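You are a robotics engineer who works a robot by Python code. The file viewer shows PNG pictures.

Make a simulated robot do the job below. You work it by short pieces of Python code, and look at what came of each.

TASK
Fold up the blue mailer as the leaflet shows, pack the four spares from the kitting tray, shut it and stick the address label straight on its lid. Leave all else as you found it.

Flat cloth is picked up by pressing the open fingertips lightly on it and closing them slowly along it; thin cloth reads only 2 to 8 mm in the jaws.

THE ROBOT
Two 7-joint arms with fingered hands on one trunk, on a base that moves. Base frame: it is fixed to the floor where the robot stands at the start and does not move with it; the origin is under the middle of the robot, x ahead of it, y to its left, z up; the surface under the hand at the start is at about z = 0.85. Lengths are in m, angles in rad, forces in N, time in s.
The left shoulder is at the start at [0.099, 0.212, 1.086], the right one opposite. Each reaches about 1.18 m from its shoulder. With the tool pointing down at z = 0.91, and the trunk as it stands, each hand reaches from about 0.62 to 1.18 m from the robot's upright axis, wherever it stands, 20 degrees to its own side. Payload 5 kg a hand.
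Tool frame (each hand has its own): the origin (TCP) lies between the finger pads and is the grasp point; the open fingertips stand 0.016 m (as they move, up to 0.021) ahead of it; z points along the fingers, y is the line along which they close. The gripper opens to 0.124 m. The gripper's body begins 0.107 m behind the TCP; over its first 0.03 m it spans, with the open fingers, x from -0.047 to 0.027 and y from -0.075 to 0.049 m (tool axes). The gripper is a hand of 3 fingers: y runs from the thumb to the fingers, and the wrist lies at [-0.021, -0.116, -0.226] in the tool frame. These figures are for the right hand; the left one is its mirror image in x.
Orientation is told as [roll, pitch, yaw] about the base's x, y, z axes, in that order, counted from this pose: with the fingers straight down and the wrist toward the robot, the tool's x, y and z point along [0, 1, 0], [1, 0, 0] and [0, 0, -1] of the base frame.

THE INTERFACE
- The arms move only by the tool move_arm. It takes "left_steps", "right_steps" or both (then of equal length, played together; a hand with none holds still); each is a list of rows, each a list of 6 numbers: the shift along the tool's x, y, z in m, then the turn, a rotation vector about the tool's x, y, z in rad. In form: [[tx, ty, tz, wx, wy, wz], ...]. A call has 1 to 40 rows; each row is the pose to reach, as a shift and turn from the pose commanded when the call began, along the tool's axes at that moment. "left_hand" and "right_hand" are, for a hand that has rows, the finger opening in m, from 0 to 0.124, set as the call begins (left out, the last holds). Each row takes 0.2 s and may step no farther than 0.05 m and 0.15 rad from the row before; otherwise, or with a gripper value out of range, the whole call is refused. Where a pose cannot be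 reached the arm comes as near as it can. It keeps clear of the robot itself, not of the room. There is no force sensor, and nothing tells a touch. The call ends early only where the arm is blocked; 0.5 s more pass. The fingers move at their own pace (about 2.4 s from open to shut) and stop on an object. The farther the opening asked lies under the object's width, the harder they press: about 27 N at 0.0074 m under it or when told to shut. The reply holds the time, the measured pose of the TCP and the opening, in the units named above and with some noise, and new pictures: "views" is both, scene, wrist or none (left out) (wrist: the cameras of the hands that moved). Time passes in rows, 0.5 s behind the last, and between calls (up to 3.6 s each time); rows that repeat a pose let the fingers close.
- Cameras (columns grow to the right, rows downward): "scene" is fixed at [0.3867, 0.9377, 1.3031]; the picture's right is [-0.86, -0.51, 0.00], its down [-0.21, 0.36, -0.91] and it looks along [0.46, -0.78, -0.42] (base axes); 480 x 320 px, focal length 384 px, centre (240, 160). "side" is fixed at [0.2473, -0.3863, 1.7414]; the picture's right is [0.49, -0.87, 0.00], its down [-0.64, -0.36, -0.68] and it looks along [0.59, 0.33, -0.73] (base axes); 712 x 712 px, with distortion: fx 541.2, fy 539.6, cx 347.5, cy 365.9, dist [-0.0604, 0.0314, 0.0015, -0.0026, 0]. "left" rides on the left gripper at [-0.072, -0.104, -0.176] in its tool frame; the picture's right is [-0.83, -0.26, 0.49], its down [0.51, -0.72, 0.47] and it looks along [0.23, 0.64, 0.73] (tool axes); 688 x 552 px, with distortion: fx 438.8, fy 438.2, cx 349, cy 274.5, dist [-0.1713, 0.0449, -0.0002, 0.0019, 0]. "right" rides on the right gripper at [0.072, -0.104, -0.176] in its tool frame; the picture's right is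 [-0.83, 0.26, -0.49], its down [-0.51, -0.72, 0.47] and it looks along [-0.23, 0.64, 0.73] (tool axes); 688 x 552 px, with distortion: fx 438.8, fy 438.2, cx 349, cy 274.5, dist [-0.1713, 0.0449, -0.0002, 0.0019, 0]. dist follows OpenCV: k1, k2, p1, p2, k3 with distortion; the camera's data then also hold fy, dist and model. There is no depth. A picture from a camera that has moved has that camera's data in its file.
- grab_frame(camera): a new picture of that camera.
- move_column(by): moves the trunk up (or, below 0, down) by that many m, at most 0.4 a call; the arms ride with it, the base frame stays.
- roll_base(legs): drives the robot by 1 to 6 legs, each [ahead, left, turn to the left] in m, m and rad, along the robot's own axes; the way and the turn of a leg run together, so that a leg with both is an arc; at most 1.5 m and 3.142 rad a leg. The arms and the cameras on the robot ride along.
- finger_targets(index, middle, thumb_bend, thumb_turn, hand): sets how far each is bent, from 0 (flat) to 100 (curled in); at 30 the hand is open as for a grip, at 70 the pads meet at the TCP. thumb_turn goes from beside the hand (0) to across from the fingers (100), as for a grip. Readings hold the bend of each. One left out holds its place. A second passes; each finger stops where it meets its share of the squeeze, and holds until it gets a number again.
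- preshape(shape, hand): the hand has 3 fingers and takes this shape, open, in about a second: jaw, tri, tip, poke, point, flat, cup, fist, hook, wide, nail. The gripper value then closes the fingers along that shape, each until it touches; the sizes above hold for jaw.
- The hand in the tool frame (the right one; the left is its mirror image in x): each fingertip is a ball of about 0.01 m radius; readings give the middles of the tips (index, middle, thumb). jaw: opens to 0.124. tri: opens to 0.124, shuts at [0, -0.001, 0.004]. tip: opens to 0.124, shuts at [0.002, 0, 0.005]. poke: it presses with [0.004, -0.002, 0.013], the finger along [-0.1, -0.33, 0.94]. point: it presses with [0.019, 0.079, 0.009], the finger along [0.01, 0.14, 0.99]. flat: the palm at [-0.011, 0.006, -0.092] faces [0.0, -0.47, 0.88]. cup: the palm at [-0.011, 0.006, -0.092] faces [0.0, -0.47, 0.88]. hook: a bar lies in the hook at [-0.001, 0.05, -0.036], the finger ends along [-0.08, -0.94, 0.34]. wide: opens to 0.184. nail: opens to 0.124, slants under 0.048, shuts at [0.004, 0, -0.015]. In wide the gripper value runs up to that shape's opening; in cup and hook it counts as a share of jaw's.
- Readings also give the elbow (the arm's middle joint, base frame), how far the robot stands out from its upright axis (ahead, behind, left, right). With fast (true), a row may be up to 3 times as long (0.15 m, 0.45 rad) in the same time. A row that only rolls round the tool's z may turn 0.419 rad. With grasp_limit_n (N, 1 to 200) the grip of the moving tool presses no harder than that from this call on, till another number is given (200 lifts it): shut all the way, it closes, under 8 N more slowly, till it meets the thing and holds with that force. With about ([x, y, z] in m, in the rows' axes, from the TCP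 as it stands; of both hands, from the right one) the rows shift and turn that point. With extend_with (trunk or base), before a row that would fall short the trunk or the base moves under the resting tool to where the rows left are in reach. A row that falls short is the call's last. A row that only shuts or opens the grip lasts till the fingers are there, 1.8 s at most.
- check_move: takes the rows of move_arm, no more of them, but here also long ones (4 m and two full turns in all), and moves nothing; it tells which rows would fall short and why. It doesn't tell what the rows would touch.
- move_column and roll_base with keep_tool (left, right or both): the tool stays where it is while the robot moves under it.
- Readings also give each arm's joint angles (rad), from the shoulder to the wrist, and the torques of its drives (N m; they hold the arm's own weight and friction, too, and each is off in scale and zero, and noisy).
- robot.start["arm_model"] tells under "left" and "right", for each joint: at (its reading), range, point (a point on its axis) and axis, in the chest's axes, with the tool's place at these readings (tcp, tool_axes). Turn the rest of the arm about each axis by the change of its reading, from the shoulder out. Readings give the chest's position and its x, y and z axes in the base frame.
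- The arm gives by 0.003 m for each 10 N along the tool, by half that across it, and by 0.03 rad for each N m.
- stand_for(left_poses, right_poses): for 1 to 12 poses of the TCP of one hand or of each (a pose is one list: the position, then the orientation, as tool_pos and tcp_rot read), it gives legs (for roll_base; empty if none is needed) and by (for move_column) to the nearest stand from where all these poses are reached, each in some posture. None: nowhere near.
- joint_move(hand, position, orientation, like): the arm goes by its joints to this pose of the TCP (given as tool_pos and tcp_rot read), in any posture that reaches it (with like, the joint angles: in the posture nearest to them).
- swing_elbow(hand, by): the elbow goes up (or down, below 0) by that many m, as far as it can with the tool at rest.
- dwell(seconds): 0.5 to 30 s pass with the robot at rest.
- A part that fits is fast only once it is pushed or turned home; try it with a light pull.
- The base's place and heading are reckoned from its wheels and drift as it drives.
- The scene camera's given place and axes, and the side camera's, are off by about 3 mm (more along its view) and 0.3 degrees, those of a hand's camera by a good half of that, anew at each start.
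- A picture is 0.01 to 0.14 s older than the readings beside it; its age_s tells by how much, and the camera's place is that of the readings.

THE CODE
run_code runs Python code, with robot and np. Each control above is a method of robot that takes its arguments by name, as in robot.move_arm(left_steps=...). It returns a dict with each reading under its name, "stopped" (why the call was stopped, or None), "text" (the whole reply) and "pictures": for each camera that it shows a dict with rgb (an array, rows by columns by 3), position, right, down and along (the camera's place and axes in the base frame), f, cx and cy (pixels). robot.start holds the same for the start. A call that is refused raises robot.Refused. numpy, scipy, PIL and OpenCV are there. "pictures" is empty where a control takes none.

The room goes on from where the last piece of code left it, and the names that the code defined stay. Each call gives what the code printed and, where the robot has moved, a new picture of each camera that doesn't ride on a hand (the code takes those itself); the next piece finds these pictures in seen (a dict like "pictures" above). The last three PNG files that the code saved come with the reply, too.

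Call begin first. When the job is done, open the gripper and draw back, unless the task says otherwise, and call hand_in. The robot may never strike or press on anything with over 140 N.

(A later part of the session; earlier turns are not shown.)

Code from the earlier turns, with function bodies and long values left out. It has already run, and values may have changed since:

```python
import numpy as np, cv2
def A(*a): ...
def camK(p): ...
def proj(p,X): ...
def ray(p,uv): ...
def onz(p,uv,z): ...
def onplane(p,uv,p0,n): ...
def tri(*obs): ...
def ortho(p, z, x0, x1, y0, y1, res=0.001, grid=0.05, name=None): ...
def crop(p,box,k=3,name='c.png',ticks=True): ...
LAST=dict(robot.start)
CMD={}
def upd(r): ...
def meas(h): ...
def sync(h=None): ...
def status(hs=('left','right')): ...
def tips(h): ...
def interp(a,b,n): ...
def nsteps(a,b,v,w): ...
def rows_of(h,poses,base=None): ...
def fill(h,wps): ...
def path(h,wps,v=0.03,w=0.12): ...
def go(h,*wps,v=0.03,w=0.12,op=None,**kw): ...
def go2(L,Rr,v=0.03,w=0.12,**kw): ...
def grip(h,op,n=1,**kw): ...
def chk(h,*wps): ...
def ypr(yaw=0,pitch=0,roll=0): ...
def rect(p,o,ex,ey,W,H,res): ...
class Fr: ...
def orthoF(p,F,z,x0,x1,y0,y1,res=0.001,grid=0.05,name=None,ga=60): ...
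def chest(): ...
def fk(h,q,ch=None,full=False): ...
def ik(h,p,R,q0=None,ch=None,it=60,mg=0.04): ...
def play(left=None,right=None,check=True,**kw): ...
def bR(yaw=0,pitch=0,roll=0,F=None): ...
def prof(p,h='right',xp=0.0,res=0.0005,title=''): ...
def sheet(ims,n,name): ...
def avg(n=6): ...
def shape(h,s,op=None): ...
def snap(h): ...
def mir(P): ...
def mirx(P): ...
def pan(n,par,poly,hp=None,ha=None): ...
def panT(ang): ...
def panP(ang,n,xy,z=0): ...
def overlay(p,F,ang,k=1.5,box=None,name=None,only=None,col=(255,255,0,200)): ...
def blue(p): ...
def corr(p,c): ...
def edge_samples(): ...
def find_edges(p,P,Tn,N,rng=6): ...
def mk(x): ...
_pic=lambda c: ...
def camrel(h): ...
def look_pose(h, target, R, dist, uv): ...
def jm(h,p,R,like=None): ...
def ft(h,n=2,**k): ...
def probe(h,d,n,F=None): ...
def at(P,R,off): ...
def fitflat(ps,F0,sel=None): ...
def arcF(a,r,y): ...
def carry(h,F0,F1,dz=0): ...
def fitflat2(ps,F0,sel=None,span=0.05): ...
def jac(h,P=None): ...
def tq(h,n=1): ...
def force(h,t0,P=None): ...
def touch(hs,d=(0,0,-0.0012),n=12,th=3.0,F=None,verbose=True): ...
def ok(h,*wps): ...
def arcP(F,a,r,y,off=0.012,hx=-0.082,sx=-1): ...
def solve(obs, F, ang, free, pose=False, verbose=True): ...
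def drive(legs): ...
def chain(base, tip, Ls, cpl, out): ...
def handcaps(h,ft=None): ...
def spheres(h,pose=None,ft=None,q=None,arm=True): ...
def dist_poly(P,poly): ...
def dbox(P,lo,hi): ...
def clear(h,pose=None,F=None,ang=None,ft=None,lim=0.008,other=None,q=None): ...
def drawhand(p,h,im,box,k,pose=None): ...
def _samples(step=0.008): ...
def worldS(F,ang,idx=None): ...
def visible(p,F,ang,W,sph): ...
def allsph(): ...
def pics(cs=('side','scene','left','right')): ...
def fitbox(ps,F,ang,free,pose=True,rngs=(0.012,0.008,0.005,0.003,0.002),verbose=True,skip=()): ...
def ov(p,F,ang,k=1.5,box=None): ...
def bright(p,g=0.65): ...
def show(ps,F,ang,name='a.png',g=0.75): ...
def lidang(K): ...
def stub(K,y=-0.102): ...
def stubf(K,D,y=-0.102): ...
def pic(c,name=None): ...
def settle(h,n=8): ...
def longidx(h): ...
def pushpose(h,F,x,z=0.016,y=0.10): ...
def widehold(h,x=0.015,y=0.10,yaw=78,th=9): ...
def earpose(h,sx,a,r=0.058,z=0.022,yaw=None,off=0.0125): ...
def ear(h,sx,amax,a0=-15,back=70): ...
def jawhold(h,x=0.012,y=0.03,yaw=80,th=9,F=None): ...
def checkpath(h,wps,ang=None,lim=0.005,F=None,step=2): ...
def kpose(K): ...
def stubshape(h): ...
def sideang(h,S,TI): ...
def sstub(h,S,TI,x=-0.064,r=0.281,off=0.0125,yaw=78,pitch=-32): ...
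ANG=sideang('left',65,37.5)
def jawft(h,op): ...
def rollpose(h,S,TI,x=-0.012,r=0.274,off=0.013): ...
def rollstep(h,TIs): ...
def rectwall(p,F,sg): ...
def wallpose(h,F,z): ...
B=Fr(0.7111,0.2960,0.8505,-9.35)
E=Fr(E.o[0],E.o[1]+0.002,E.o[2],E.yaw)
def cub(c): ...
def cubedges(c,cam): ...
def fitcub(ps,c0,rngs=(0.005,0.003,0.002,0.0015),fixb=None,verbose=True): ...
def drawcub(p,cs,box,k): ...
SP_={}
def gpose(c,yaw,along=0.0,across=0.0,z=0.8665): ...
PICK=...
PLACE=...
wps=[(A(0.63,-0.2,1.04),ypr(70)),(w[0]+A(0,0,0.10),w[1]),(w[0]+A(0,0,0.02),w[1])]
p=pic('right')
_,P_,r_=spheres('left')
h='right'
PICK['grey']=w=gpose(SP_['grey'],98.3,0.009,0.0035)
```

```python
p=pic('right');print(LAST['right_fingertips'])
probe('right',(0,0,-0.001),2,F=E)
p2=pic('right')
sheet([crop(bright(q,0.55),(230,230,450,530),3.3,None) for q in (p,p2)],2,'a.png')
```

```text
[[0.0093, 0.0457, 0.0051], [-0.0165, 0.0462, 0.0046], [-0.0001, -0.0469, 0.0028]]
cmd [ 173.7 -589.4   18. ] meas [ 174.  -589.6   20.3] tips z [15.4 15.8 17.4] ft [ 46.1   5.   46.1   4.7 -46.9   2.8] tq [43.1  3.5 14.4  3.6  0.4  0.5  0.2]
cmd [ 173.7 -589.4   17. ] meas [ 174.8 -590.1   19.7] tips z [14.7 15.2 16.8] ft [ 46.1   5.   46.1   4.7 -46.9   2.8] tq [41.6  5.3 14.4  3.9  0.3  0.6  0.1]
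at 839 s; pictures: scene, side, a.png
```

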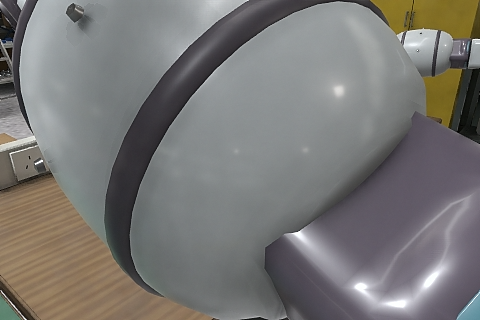

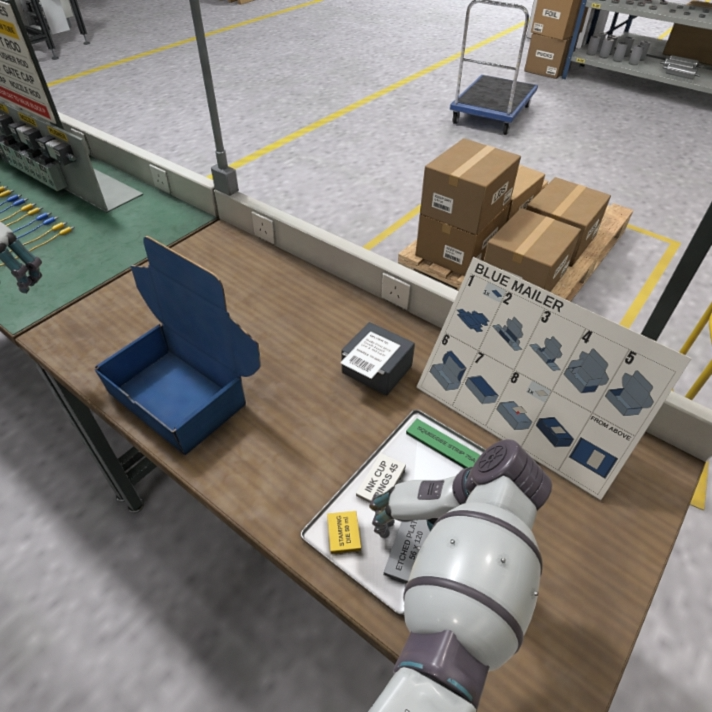

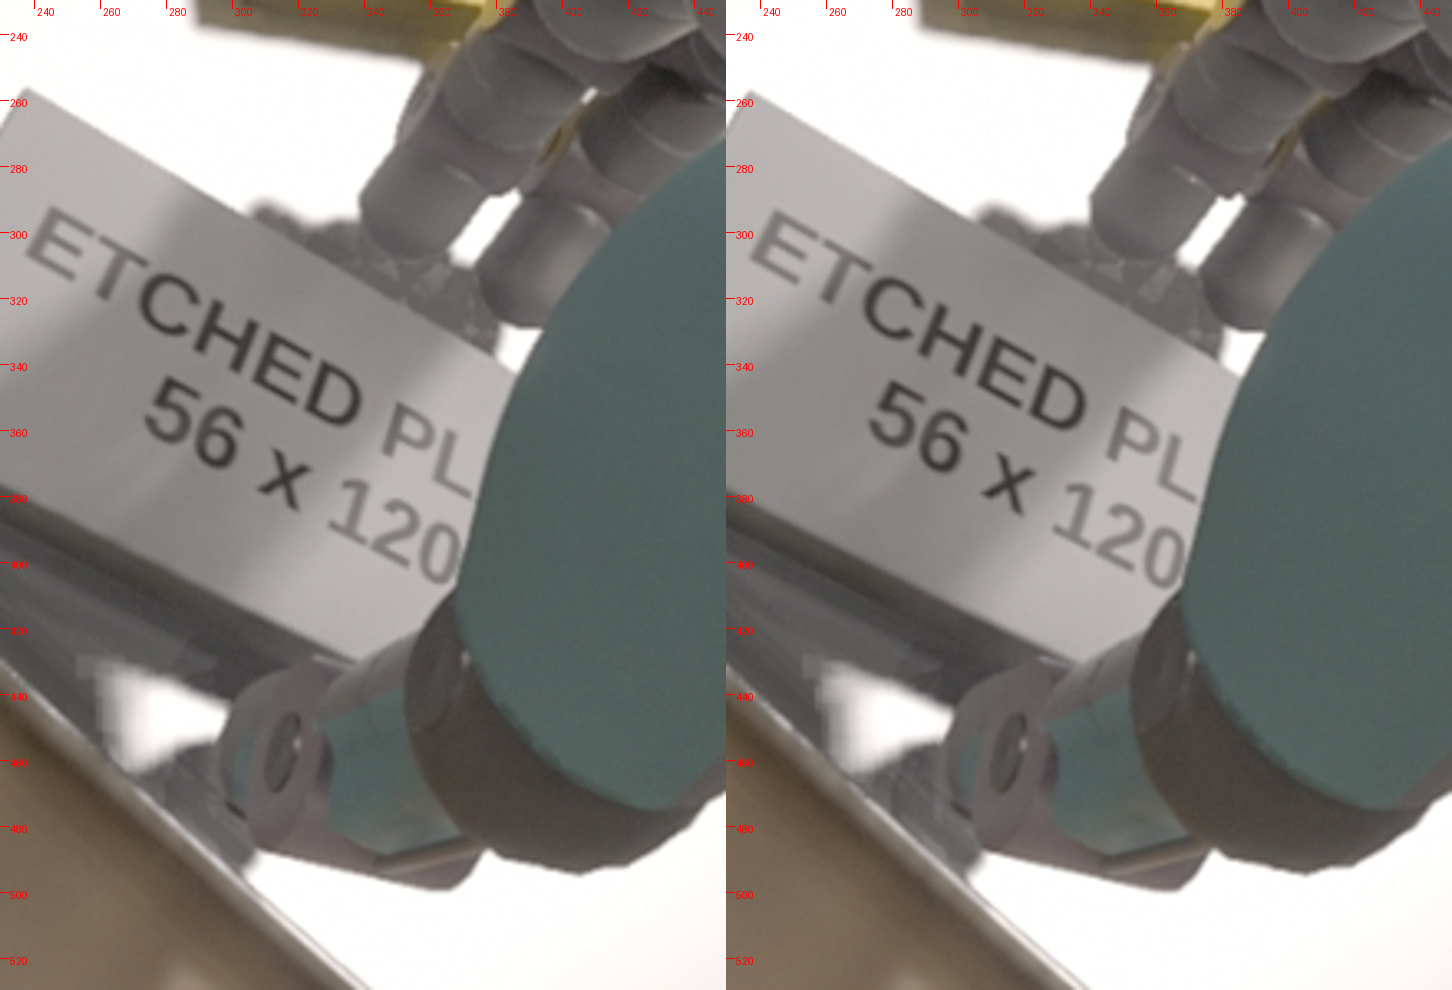

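```python
h='right'
p,R=CMD[h];p=p.copy();p[2]=0.8505+0.0203;go(h,p,quiet=True)
play(right=[(p-R[:,1]*0.002,R)]*2,ro=0.0,grasp_limit_n=15,quiet=True);upd(robot.dwell(seconds=1.0))
print(LAST['right_opening'],LAST['right_fingertips'])
p,R=CMD[h];go(h,p+A(0,0,0.03),v=0.006)
print(LAST['right_opening'],LAST['right_fingertips'])
q=pic('right');crop(q,(0,0,688,552),1.5,'a.png')
```

```text
0.052 [[0.009, 0.0357, 0.0047], [-0.0153, 0.035, 0.0041], [0.0001, -0.0382, 0.0038]]
right p [ 0.6639 -0.2806  0.8988] rpy [-0.1  0.3 98.1] err mm [ 0.3 -0.6 -2. ] deg [-0.3 -0.2 -0.2] op 0.0516 bend [54.0, 54.0, 53.0, 100.0] q [ 1.96  0.74 -1.46  0.98  2.11 -1.6  -1.68]
0.0516 [[0.009, 0.0357, 0.0047], [-0.0153, 0.035, 0.0041], [0.0001, -0.0382, 0.0038]]
at 844 s; pictures: scene, side, a.png
```

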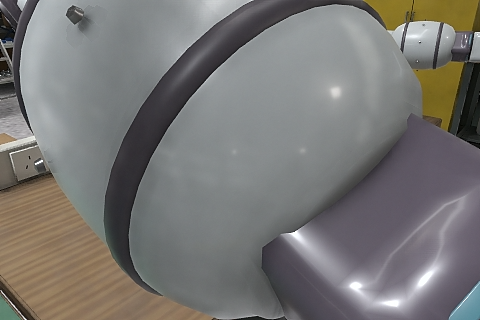

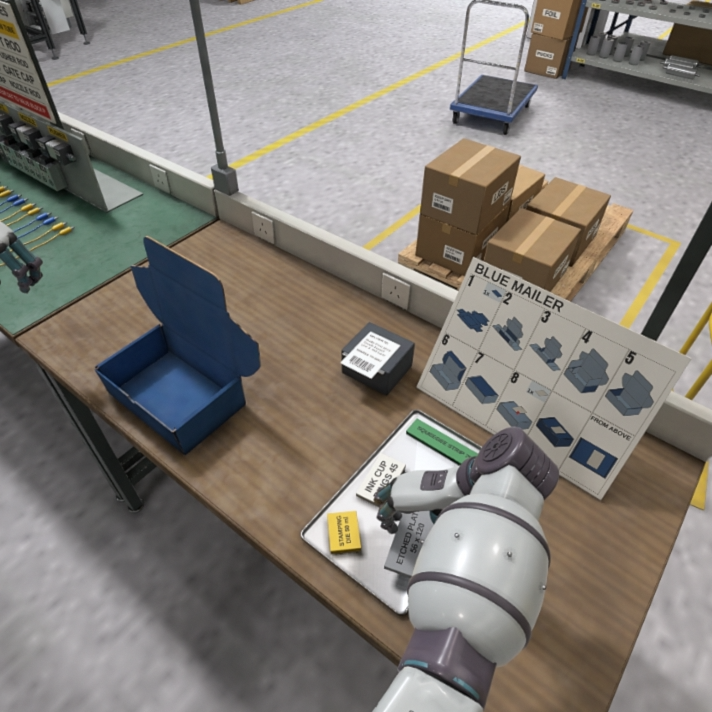

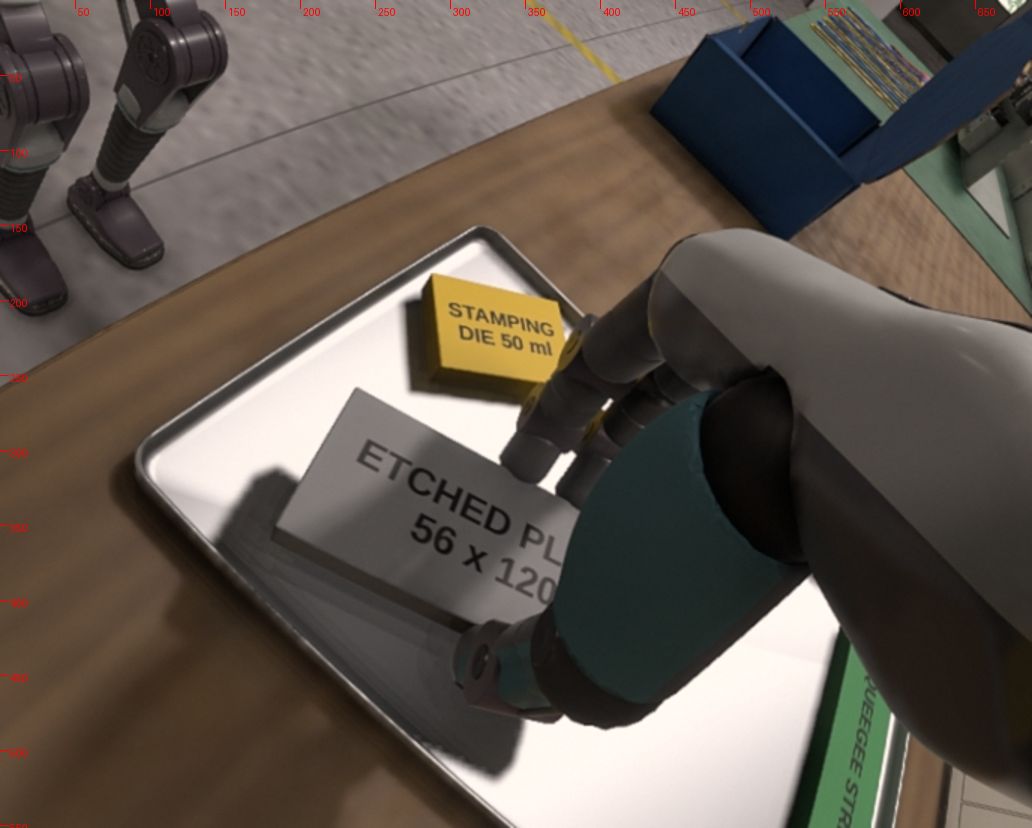

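```python
h='right'
wl=[(B.w(-0.03,0.26,0.16),bR(-75,0,F=B))];checkpath('left',wl);go('left',*wl,quiet=True)
print(LAST['right_opening'])
PL=(B.w(0.005,0.034,0.019),bR(90,0,F=B))
wps=[CMD[h][0]+A(0,0,0.03),(B.w(0.005,-0.30,0.125),PL[1]),(PL[0]+A(0,0,0.106),PL[1])]
checkpath(h,wps,lim=0.008);go(h,*wps,v=0.025)
print(LAST['right_opening'])
ps=pics();G,a=fitbox(ps,B,ANG,['K','F','D'],skip=('eFR','eKR','eFL','eKL'));show(ps,G,a)
```

```text
0.0516
right p [0.722  0.3291 0.9737] rpy [ 0.   0.2 81. ] err mm [ 0.4  0.4 -1.8] deg [-0.2  0.   0.3] op 0.0518 bend [54.0, 54.0, 54.0, 100.0] q [ 2.1   0.09 -1.55  1.18  1.91 -1.04 -0.61]
0.0518
Fr(0.7122,0.2946,0.8505,-9.35) E [126.4 -16.7] {'K': 87.3, 'F': 87.0, 'D': -0.1} n [101, 0, 191, 94] med mm 0.37
at 852 s; pictures: scene, side, a.png
```

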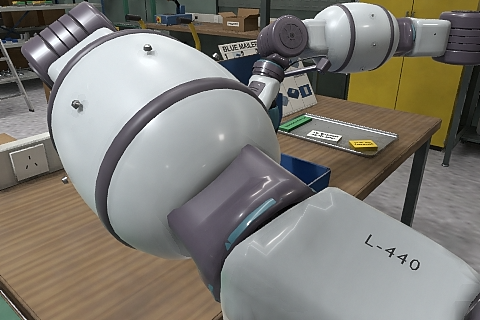

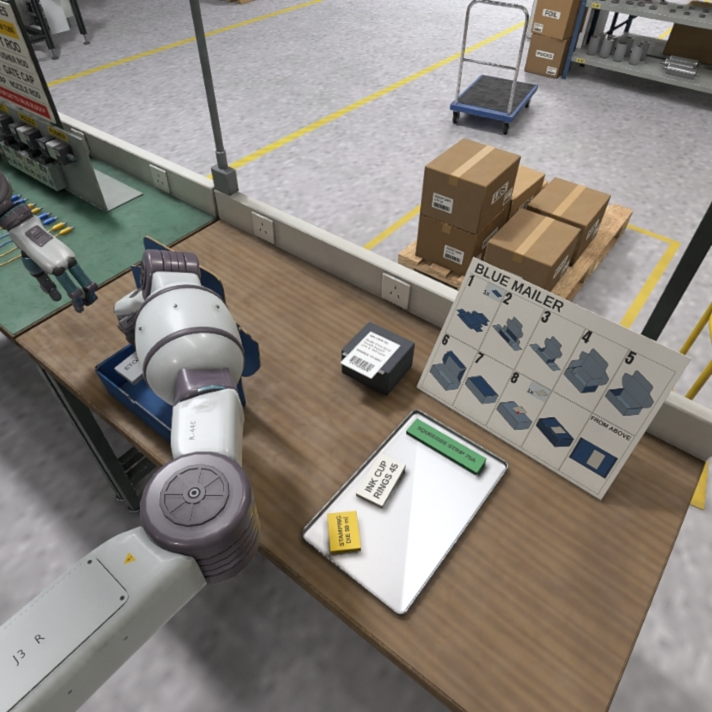

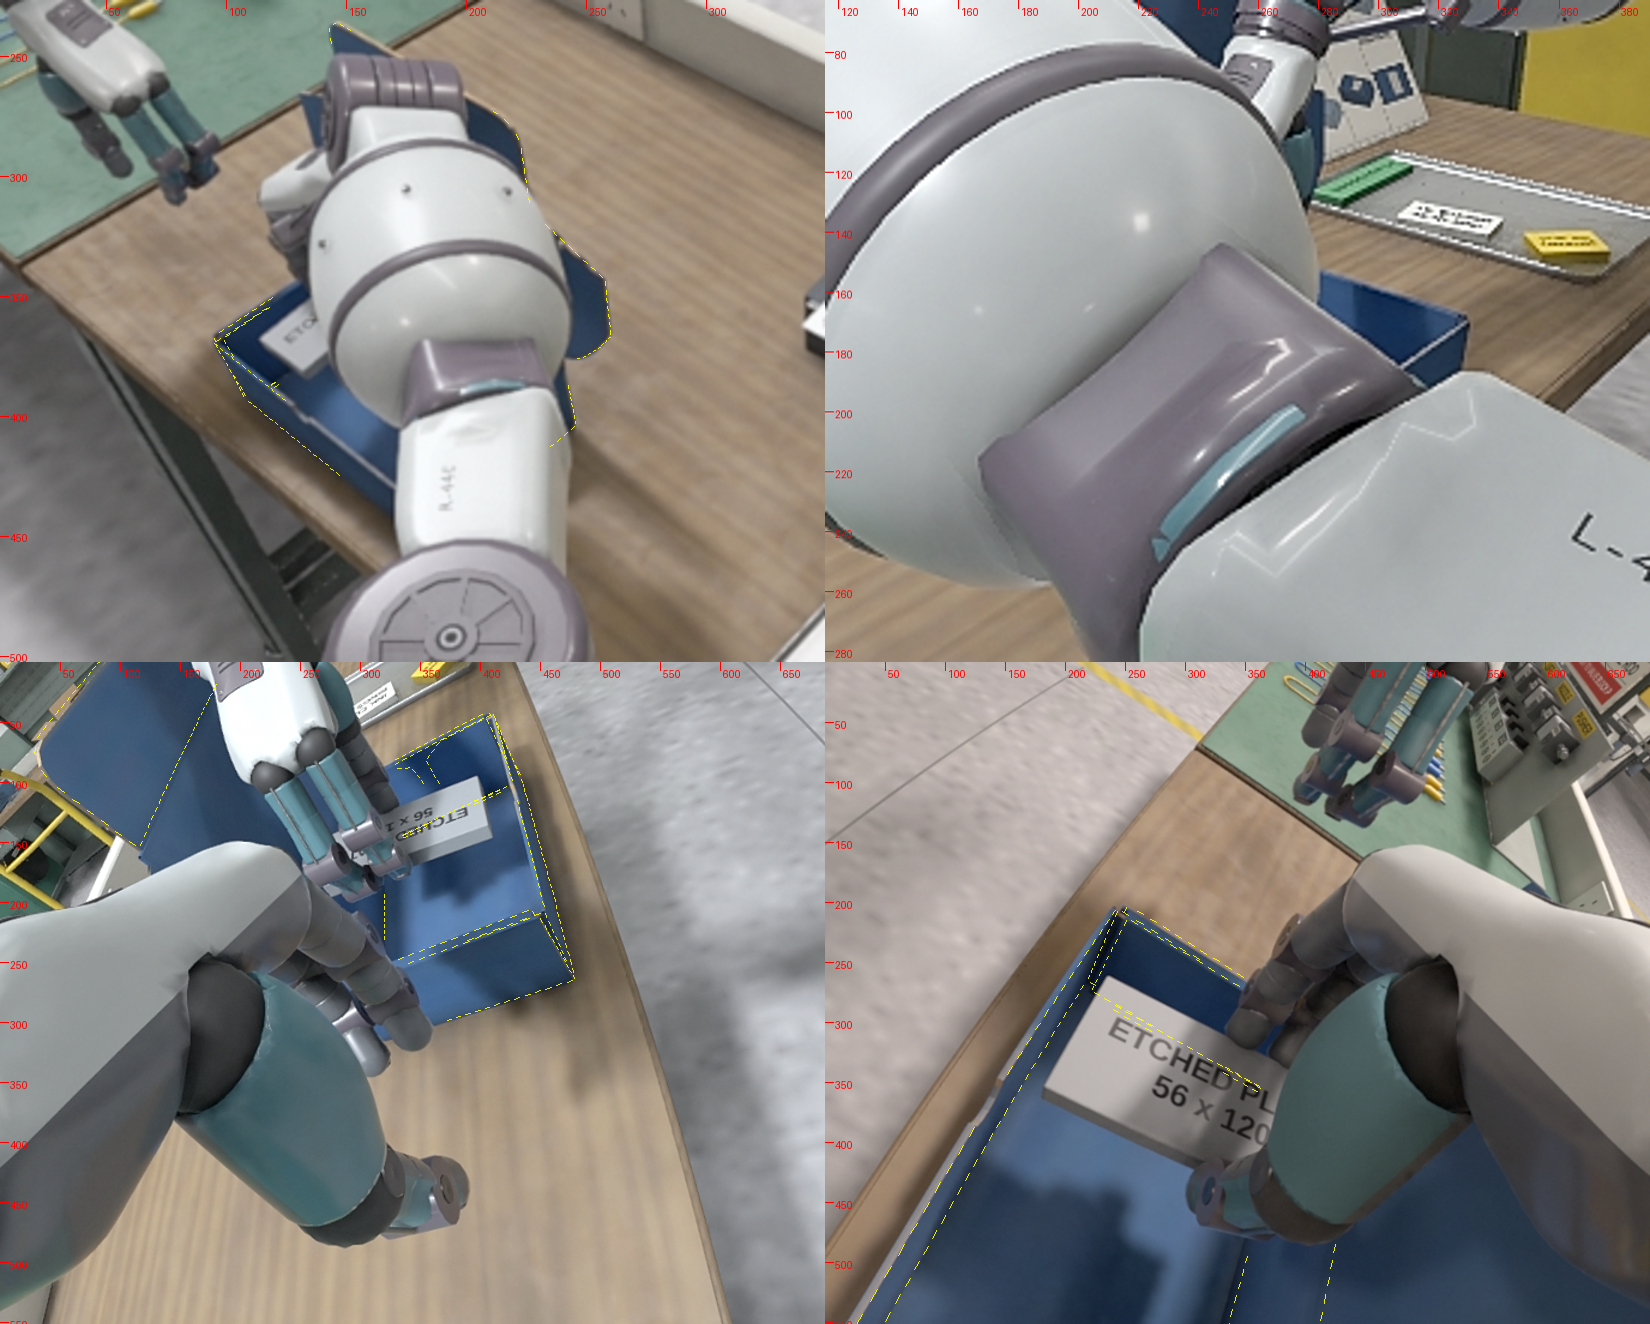

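```python
h='right'
def setdown(PL,op,z0=0.008,n=10):
    go(h,(PL[0]+A(0,0,z0),PL[1]),v=0.015,quiet=True)
    touch([h],d=(0,0,-0.0015),n=n,th=2.5,F=B,verbose=True)
    p,R=CMD[h];go(h,p+A(0,0,0.001),quiet=True)
    grip(h,op,n=2,quiet=True);upd(robot.dwell(seconds=1.0));print('open',LAST[h+'_opening'])
    p,R=CMD[h];go(h,p+A(0,0,0.02),v=0.008,quiet=True);go(h,p+A(0,0,0.12),v=0.025,quiet=True)
PL=(B.w(0.007,0.034,0.019),bR(90,0,F=B))
setdown(PL,0.068)
ps=pics();G,a=fitbox(ps,B,ANG,['K','F','D'],skip=('eFR','eKR','eFL','eKL'));show(ps,G,a)
```

```text
right cmd [ 7. 34. 24.] lag -1.1 f -0.3 | 
right cmd [ 7.  34.  22.5] lag 0.5 f 0.6 | 
right cmd [ 7. 34. 21.] lag -0.0 f 1.7 | 
right cmd [ 7.  34.  19.5] lag -0.2 f 2.8 | 
right touch tips [[0.5, 70.1, 14.2], [24.7, 70.4, 13.1], [8.6, -3.1, 15.5]]
open 0.0689
Fr(0.7126,0.2947,0.8505,-9.28) E [126.8 -16.5] {'K': 88.3, 'F': 86.9, 'D': -1.5} n [93, 0, 203, 106] med mm 0.38
at 862 s; pictures: scene, side, a.png
```

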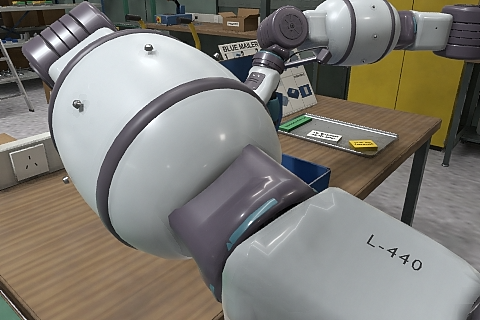

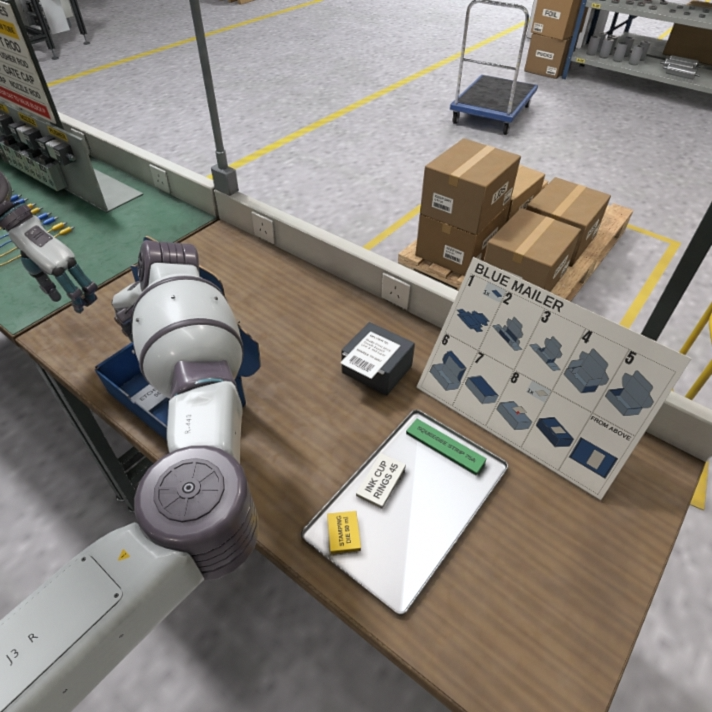

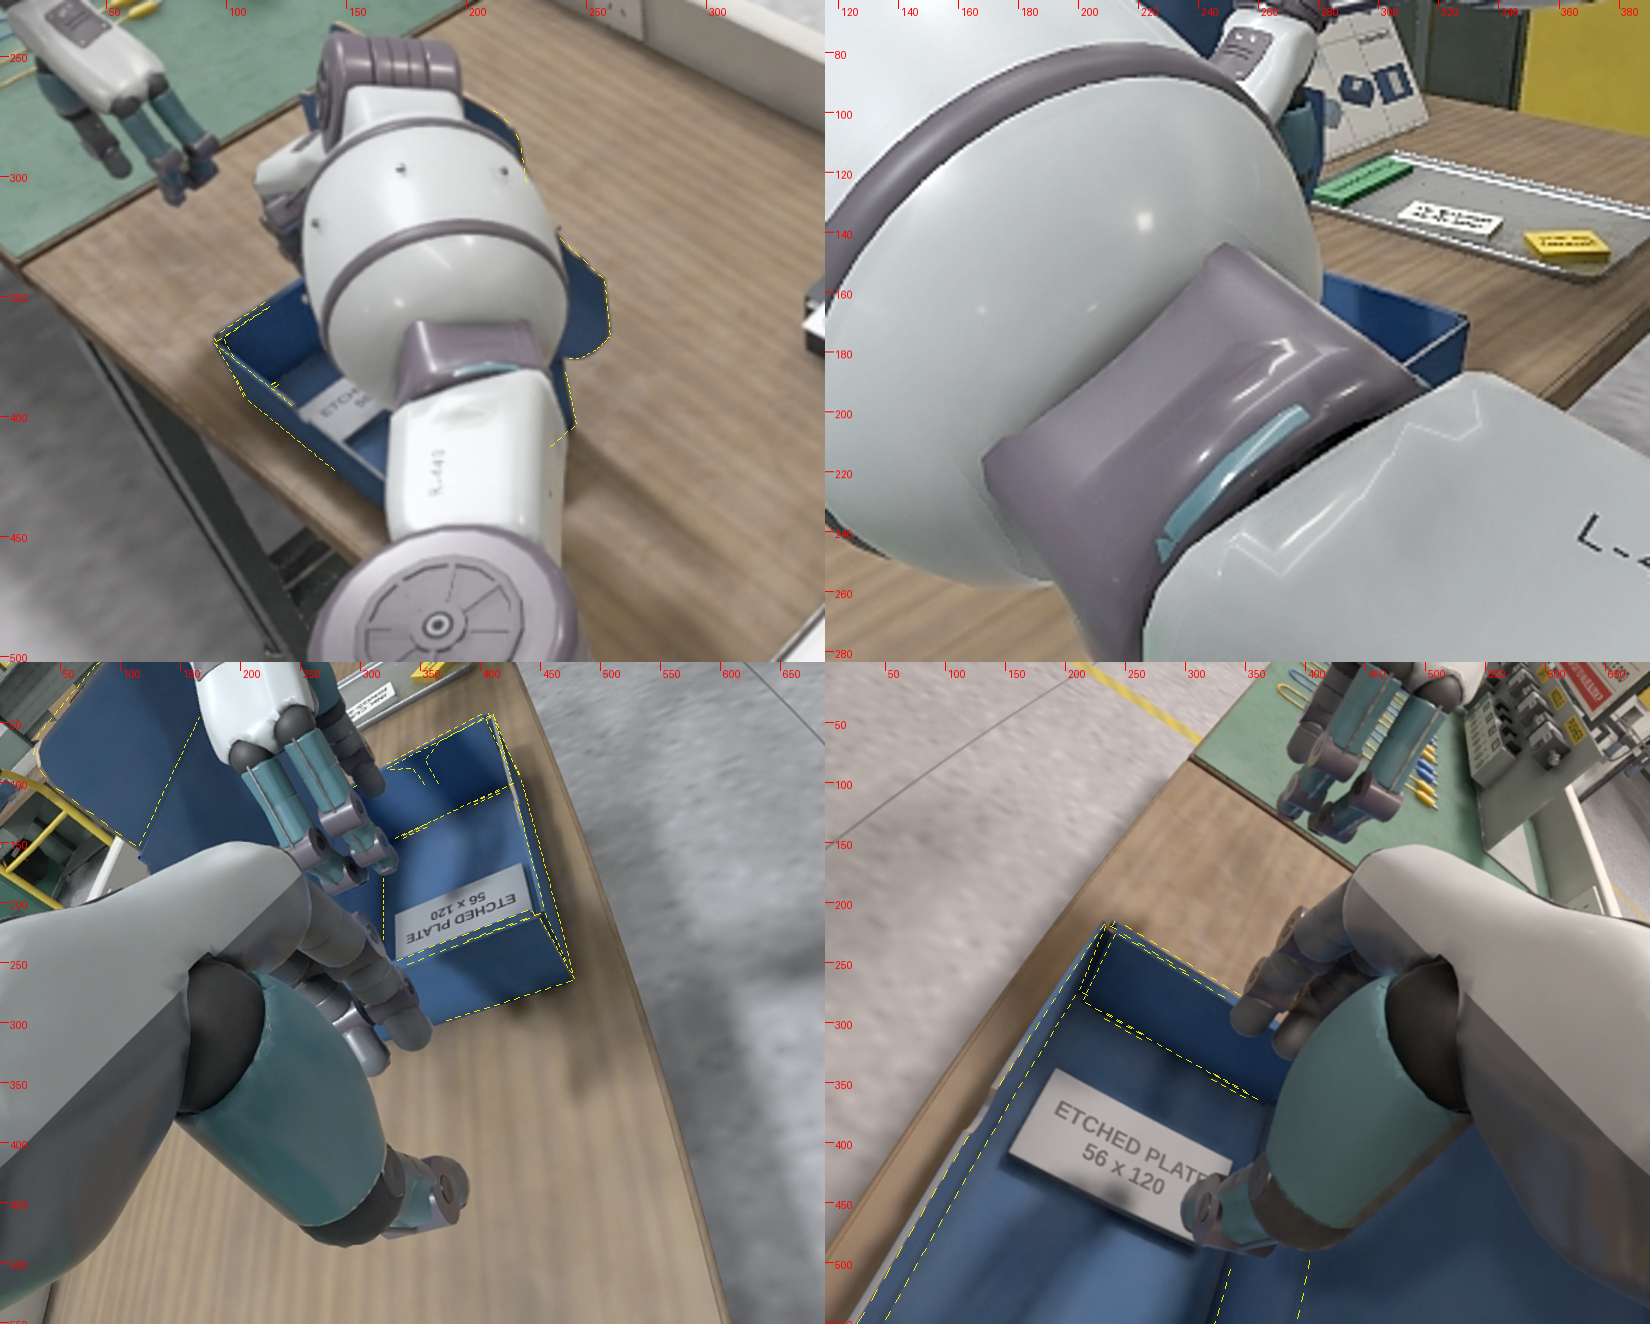

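```python
h='right';B=Fr(0.7118,0.2952,0.8505,-9.32)
c0=A(*B.w(0,0.034,0)[:2],B.yaw,0.127,0.057,0.8655,0.853);IN={}
IN['grey']=c=fitcub([ps[3],ps[2]],c0,fixb=0.853);print((B.l(cub(c)[:4])*1000).round(0).tolist())
def edgepose(c,yaw,op,along,beyond,z):
    # finger balls 'beyond' outside the +y edge
    return gpose(c,yaw,along,c[4]/2+beyond-(op/2+0.0105),z)
op=0.08;c=SP_['white'];w=edgepose(c,90.2,op,-0.008,0.0065,0.8505+0.036)
wps=[(B.w(0.0,-0.30,0.14),CMD[h][1]),(w[0]+A(0,0,0.08),w[1]),w]
checkpath(h,wps);go(h,*wps,op=op,quiet=True);settle(h)
print((E.l(tips(h))*1000).round(1).tolist())
q=pic('right')
touch([h],d=(0,0,-0.001),n=12,th=2.0,F=E)
q2=pic('right')
sheet([drawcub(x,[SP_['white']],(150,150,550,500),2,) for x in (q,q2)],2,'a.png')
```

```text
[715.2 328.6  -9.2 127.4  56.1 866.4 853.1] h 13.3 n [31, 60] med 0.33
[[62.0, 62.0, 16.0], [-66.0, 61.0, 16.0], [-66.0, 5.0, 16.0], [62.0, 6.0, 16.0]]
[[218.6, -449.0, 30.3], [241.0, -445.4, 31.6], [243.5, -546.7, 32.1]]
right cmd [ 233.1 -495.8   34. ] lag -1.4 f -0.3 | 
right cmd [ 233.1 -495.8   33. ] lag -0.3 f -0.2 | 
right cmd [ 233.1 -495.8   32. ] lag -0.2 f 1.0 | 
right cmd [ 233.1 -495.8   31. ] lag -1.1 f 0.5 | 
right cmd [ 233.1 -495.8   30. ] lag -0.8 f 0.6 | 
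right cmd [ 233.1 -495.8   29. ] lag -1.1 f 0.1 | 
right cmd [ 233.1 -495.8   28. ] lag -0.0 f 0.0 | 
right cmd [ 233.1 -495.8   27. ] lag 0.3 f -0.2 | 
right cmd [ 233.1 -495.8   26. ] lag 0.2 f -0.3 | 
right cmd [ 233.1 -495.8   25. ] lag -0.3 f 0.4 | 
right cmd [ 233.1 -495.8   24. ] lag -1.2 f 0.8 | 
right cmd [ 233.1 -495.8   23. ] lag -0.4 f 0.9 | 
right NO touch tips [[217.8, -448.8, 17.0], [239.7, -443.6, 17.2], [242.6, -546.5, 18.8]]
at 874 s; pictures: scene, side, a.png
```

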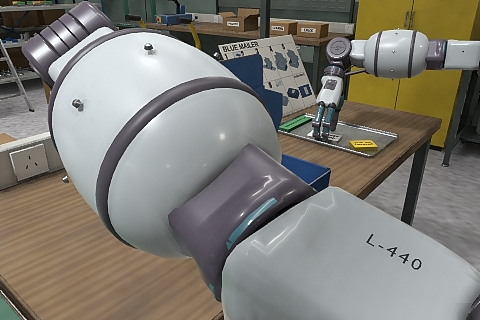

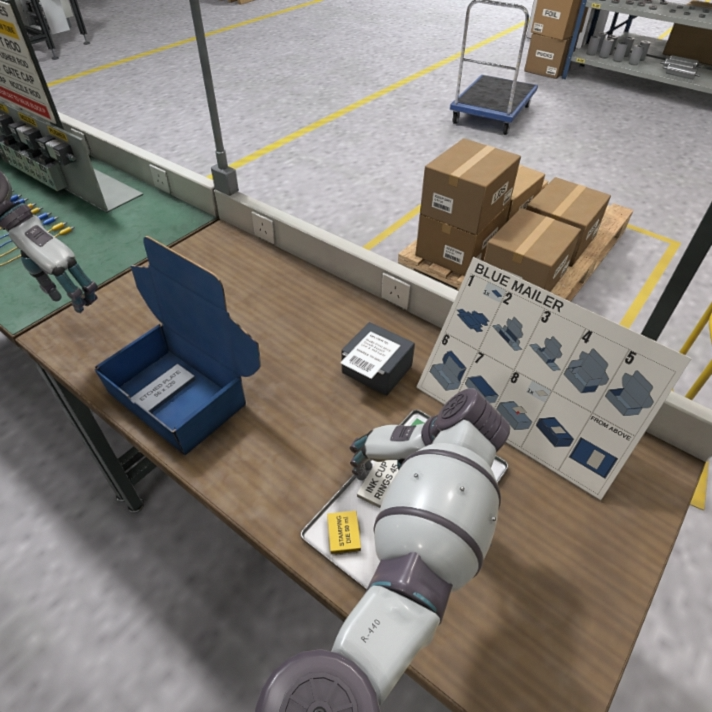

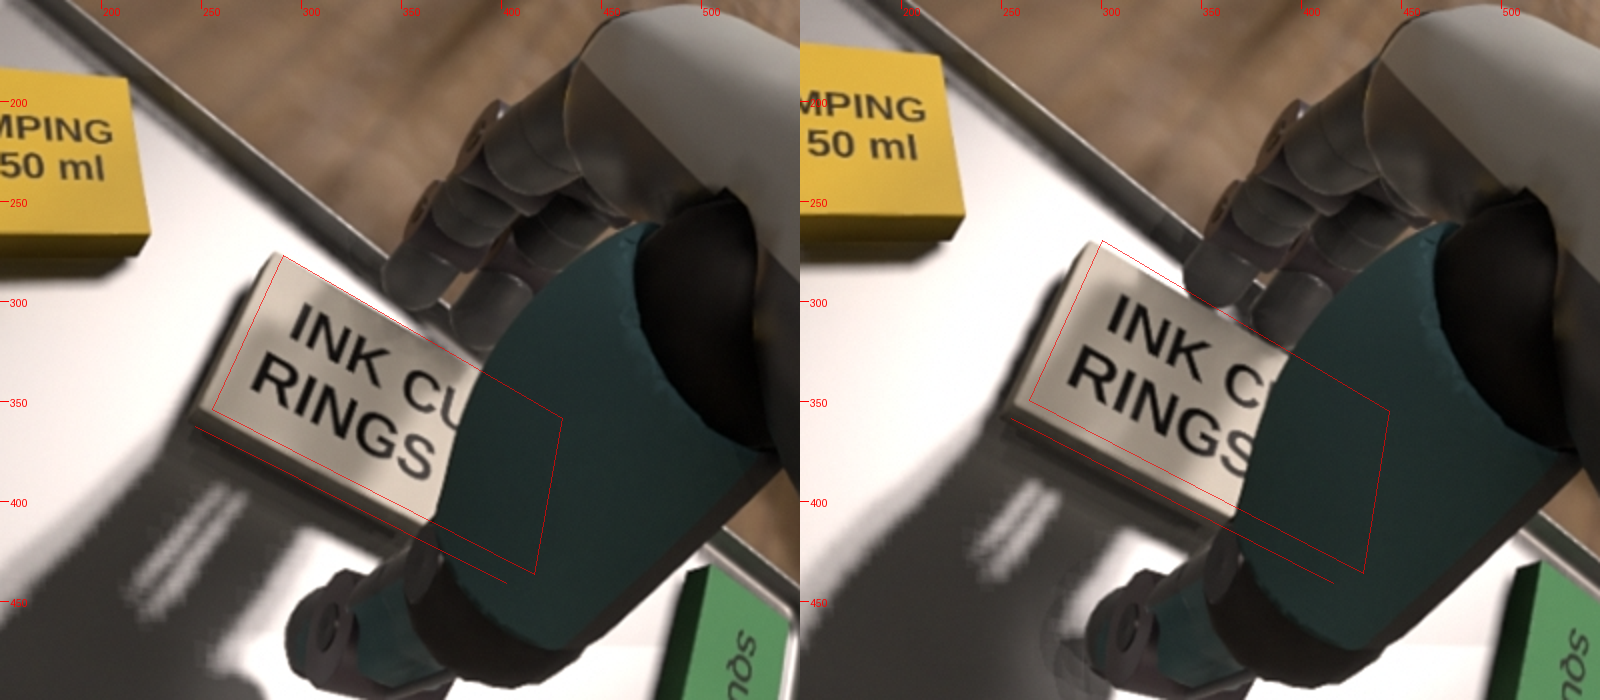

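```python
h='right';p,R=CMD[h]
go(h,p-R[:,1]*0.008,v=0.003,quiet=True)
# item's +y edge is now ~10 mm inside the finger centres
f=np.array(LAST['right_fingertips']);ymid=f[:2,1].mean()-0.010-0.0255;print(ymid)
p,R=CMD[h];p2=p+R[:,1]*(ymid-0.0)
play(right=interp(CMD[h],(p2-R[:,1]*0.004,R),3),ro=0.066,quiet=True);settle(h)
touch([h],d=(0,0,-0.001),n=6,th=2.0,F=E)
def closelift(dz=0.03):
    p,R=CMD[h];go(h,p+A(0,0,0.0005),quiet=True)
    grip(h,0.0,n=2,grasp_limit_n=15,quiet=True);upd(robot.dwell(seconds=1.0));print(LAST['right_opening'],LAST['right_fingertips'])
    p,R=CMD[h];go(h,p+A(0,0,dz),v=0.006,quiet=True);print(LAST['right_opening'])
q=pic('right');closelift();q2=pic('right')
sheet([crop(x,(150,150,550,500),2,None) for x in (q,q2)],2,'a.png')
```

```text
0.014299999999999997
right cmd [ 232.7 -493.6   21. ] lag 0.9 f 0.1 | 
right cmd [ 232.7 -493.6   20. ] lag -0.7 f -0.5 | 
right cmd [ 232.7 -493.6   19. ] lag 0.2 f 2.2 | 
right touch tips [[218.9, -454.4, 13.2], [241.6, -448.4, 14.7], [240.5, -537.3, 15.3]]
0.0476 [[0.0097, 0.0321, 0.0047], [-0.0152, 0.0319, 0.0042], [0.0002, -0.0359, 0.0036]]
0.0474
at 884 s; pictures: scene, side, a.png
```

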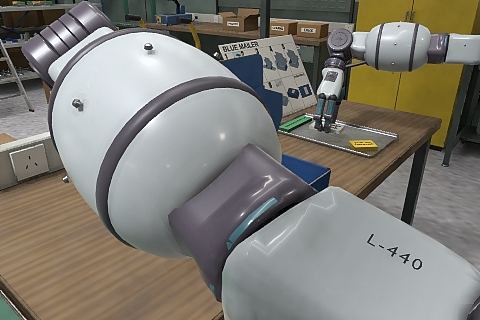

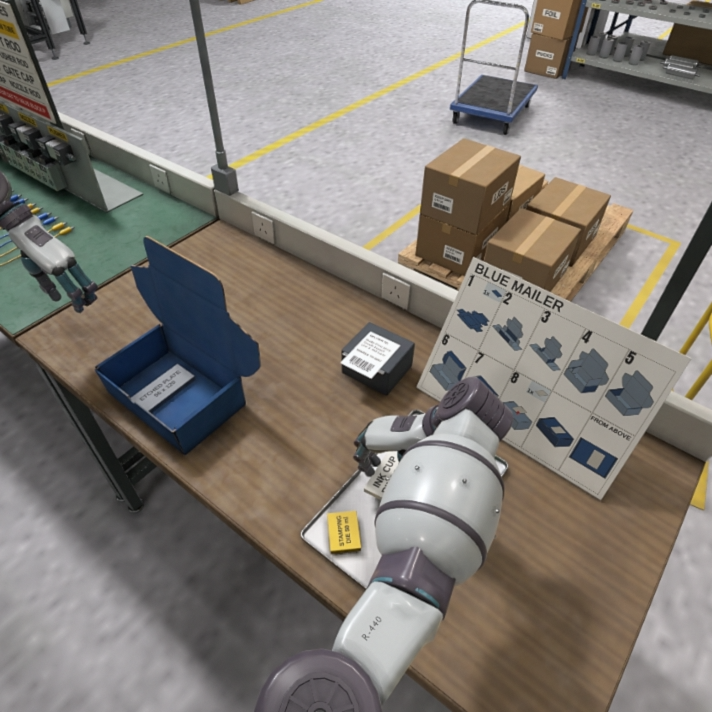

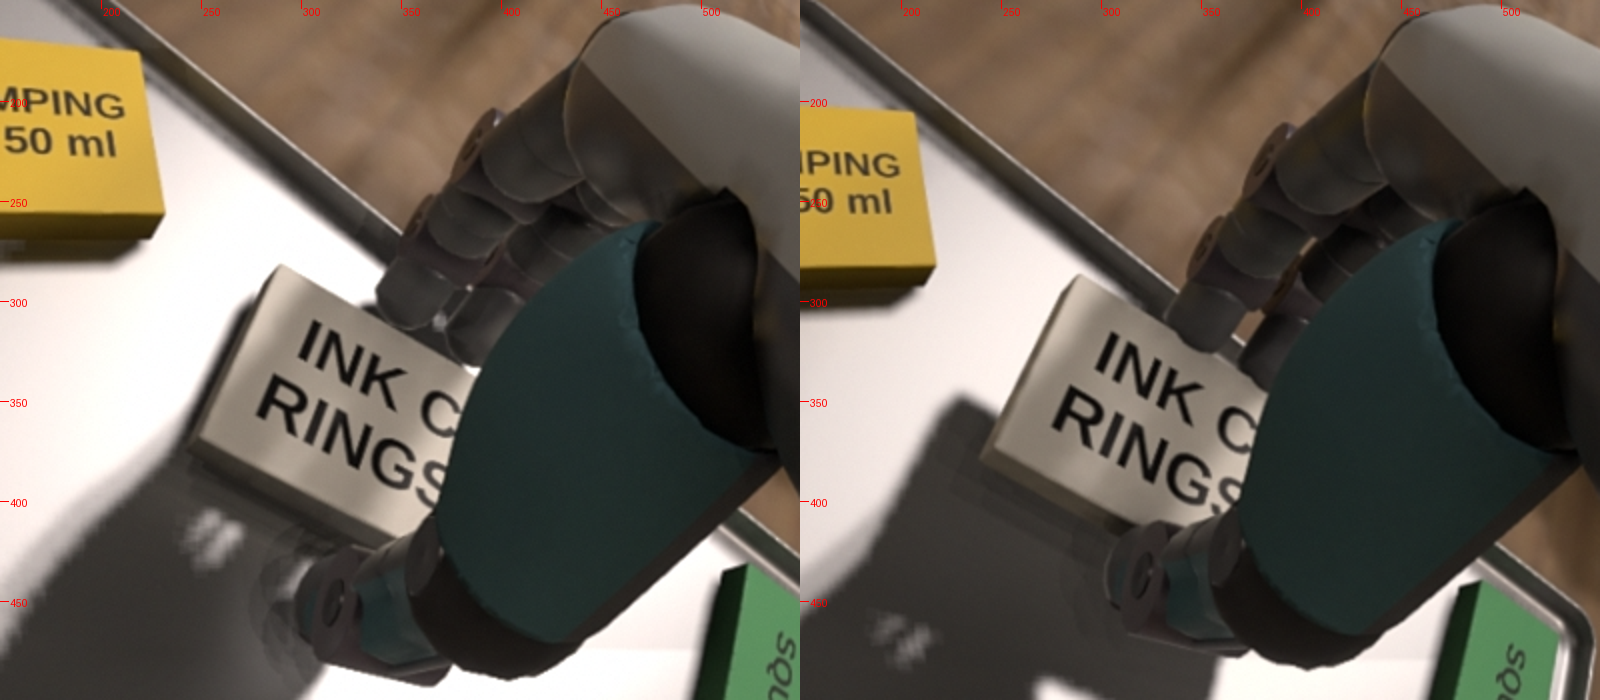

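```python
h='right'
PL=(B.w(-0.017,-0.049,0.019),bR(90,0,F=B))
print(clear(h,PL,B,ANG,ft=jawft(h,0.062),lim=0.01))
wps=[CMD[h][0]+A(0,0,0.03),(B.w(-0.017,-0.27,0.125),PL[1]),(PL[0]+A(0,0,0.106),PL[1])]
checkpath(h,wps,lim=0.008);go(h,*wps,v=0.025,quiet=True);print(LAST['right_opening'])
assert LAST['right_opening']>0.044
setdown(PL,0.062)
ps=pics();G,a=fitbox(ps,B,ANG,['K','F','D'],skip=('eFR','eKR','eFL','eKL'));show(ps,G,a)
IN['white']=c=fitcub([ps[3],ps[2]],A(*B.w(-0.011,-0.051,0)[:2],B.yaw,0.101,0.051,0.866,0.853),fixb=0.853);print((B.l(cub(c)[:4])*1000).round(0).tolist())
```

```text
table:i3 4,m3 4,t3 5 | base:i3 2,m3 2,t3 3 | eFR:t1b 9 | TR:t1b 6,t2 9 | IR:t1b 5,t2 7,t3 8
0.0
Traceback (most recent call last):
  File "code110", line 6, in <module>
    assert LAST['right_opening']>0.044
           ^^^^^^^^^^^^^^^^^^^^^^^^^^^
AssertionError
at 889 s; pictures: scene, side
```

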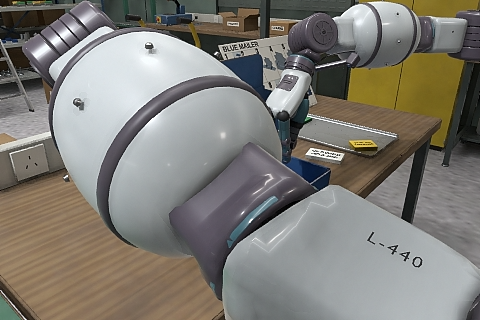

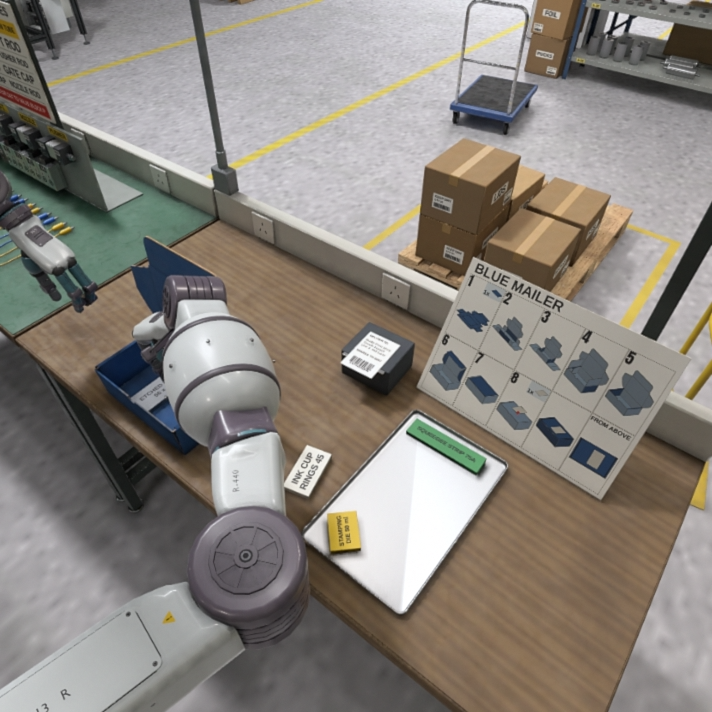

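```python
h='right'
s=pic('side');Q=onz(s,np.array([(307.,446),(331.5,454),(308,497),(284.5,488)]),0.862);print(Q)
l=(Q[0]-Q[3]+Q[1]-Q[2])/2;c0=A(*Q.mean(0)[:2],np.degrees(np.arctan2(l[1],l[0])),0.101,0.051,0.862,0.8505);print(c0,E.l(Q.mean(0)))
R_=ypr(c0[2]+90);w=(A(c0[0],c0[1],0.92),R_)
wps=[(B.w(-0.017,-0.27,0.14),CMD[h][1]),w];checkpath(h,wps);go(h,*wps,op=0.066,quiet=True);settle(h)
q=pic('right');c=fitcub([q,s,pic('left'),pic('scene')],c0)
c=fitcub([q,s],c0,fixb=0.8505);SP_['white']=c
drawcub(q,[c],(100,150,500,550),2.5).save('a.png')
```

```text
[[ 0.7402 -0.0204  0.862 ]
 [ 0.7475 -0.0717  0.862 ]
 [ 0.646  -0.0815  0.862 ]
 [ 0.6405 -0.0338  0.862 ]]
[ 0.6935 -0.0518  6.6149  0.101   0.051   0.862   0.8505] [ 0.1658 -0.3614  0.0115]
[696.4 -49.3   5.6 100.7  54.9 861.3 852. ] h 9.3 n [28, 72, 60, 57] med 0.57
[693.1 -50.5   5.7 101.9  54.1 865.  850.5] h 14.4 n [33, 62] med 0.35
at 894 s; pictures: scene, side, a.png
```

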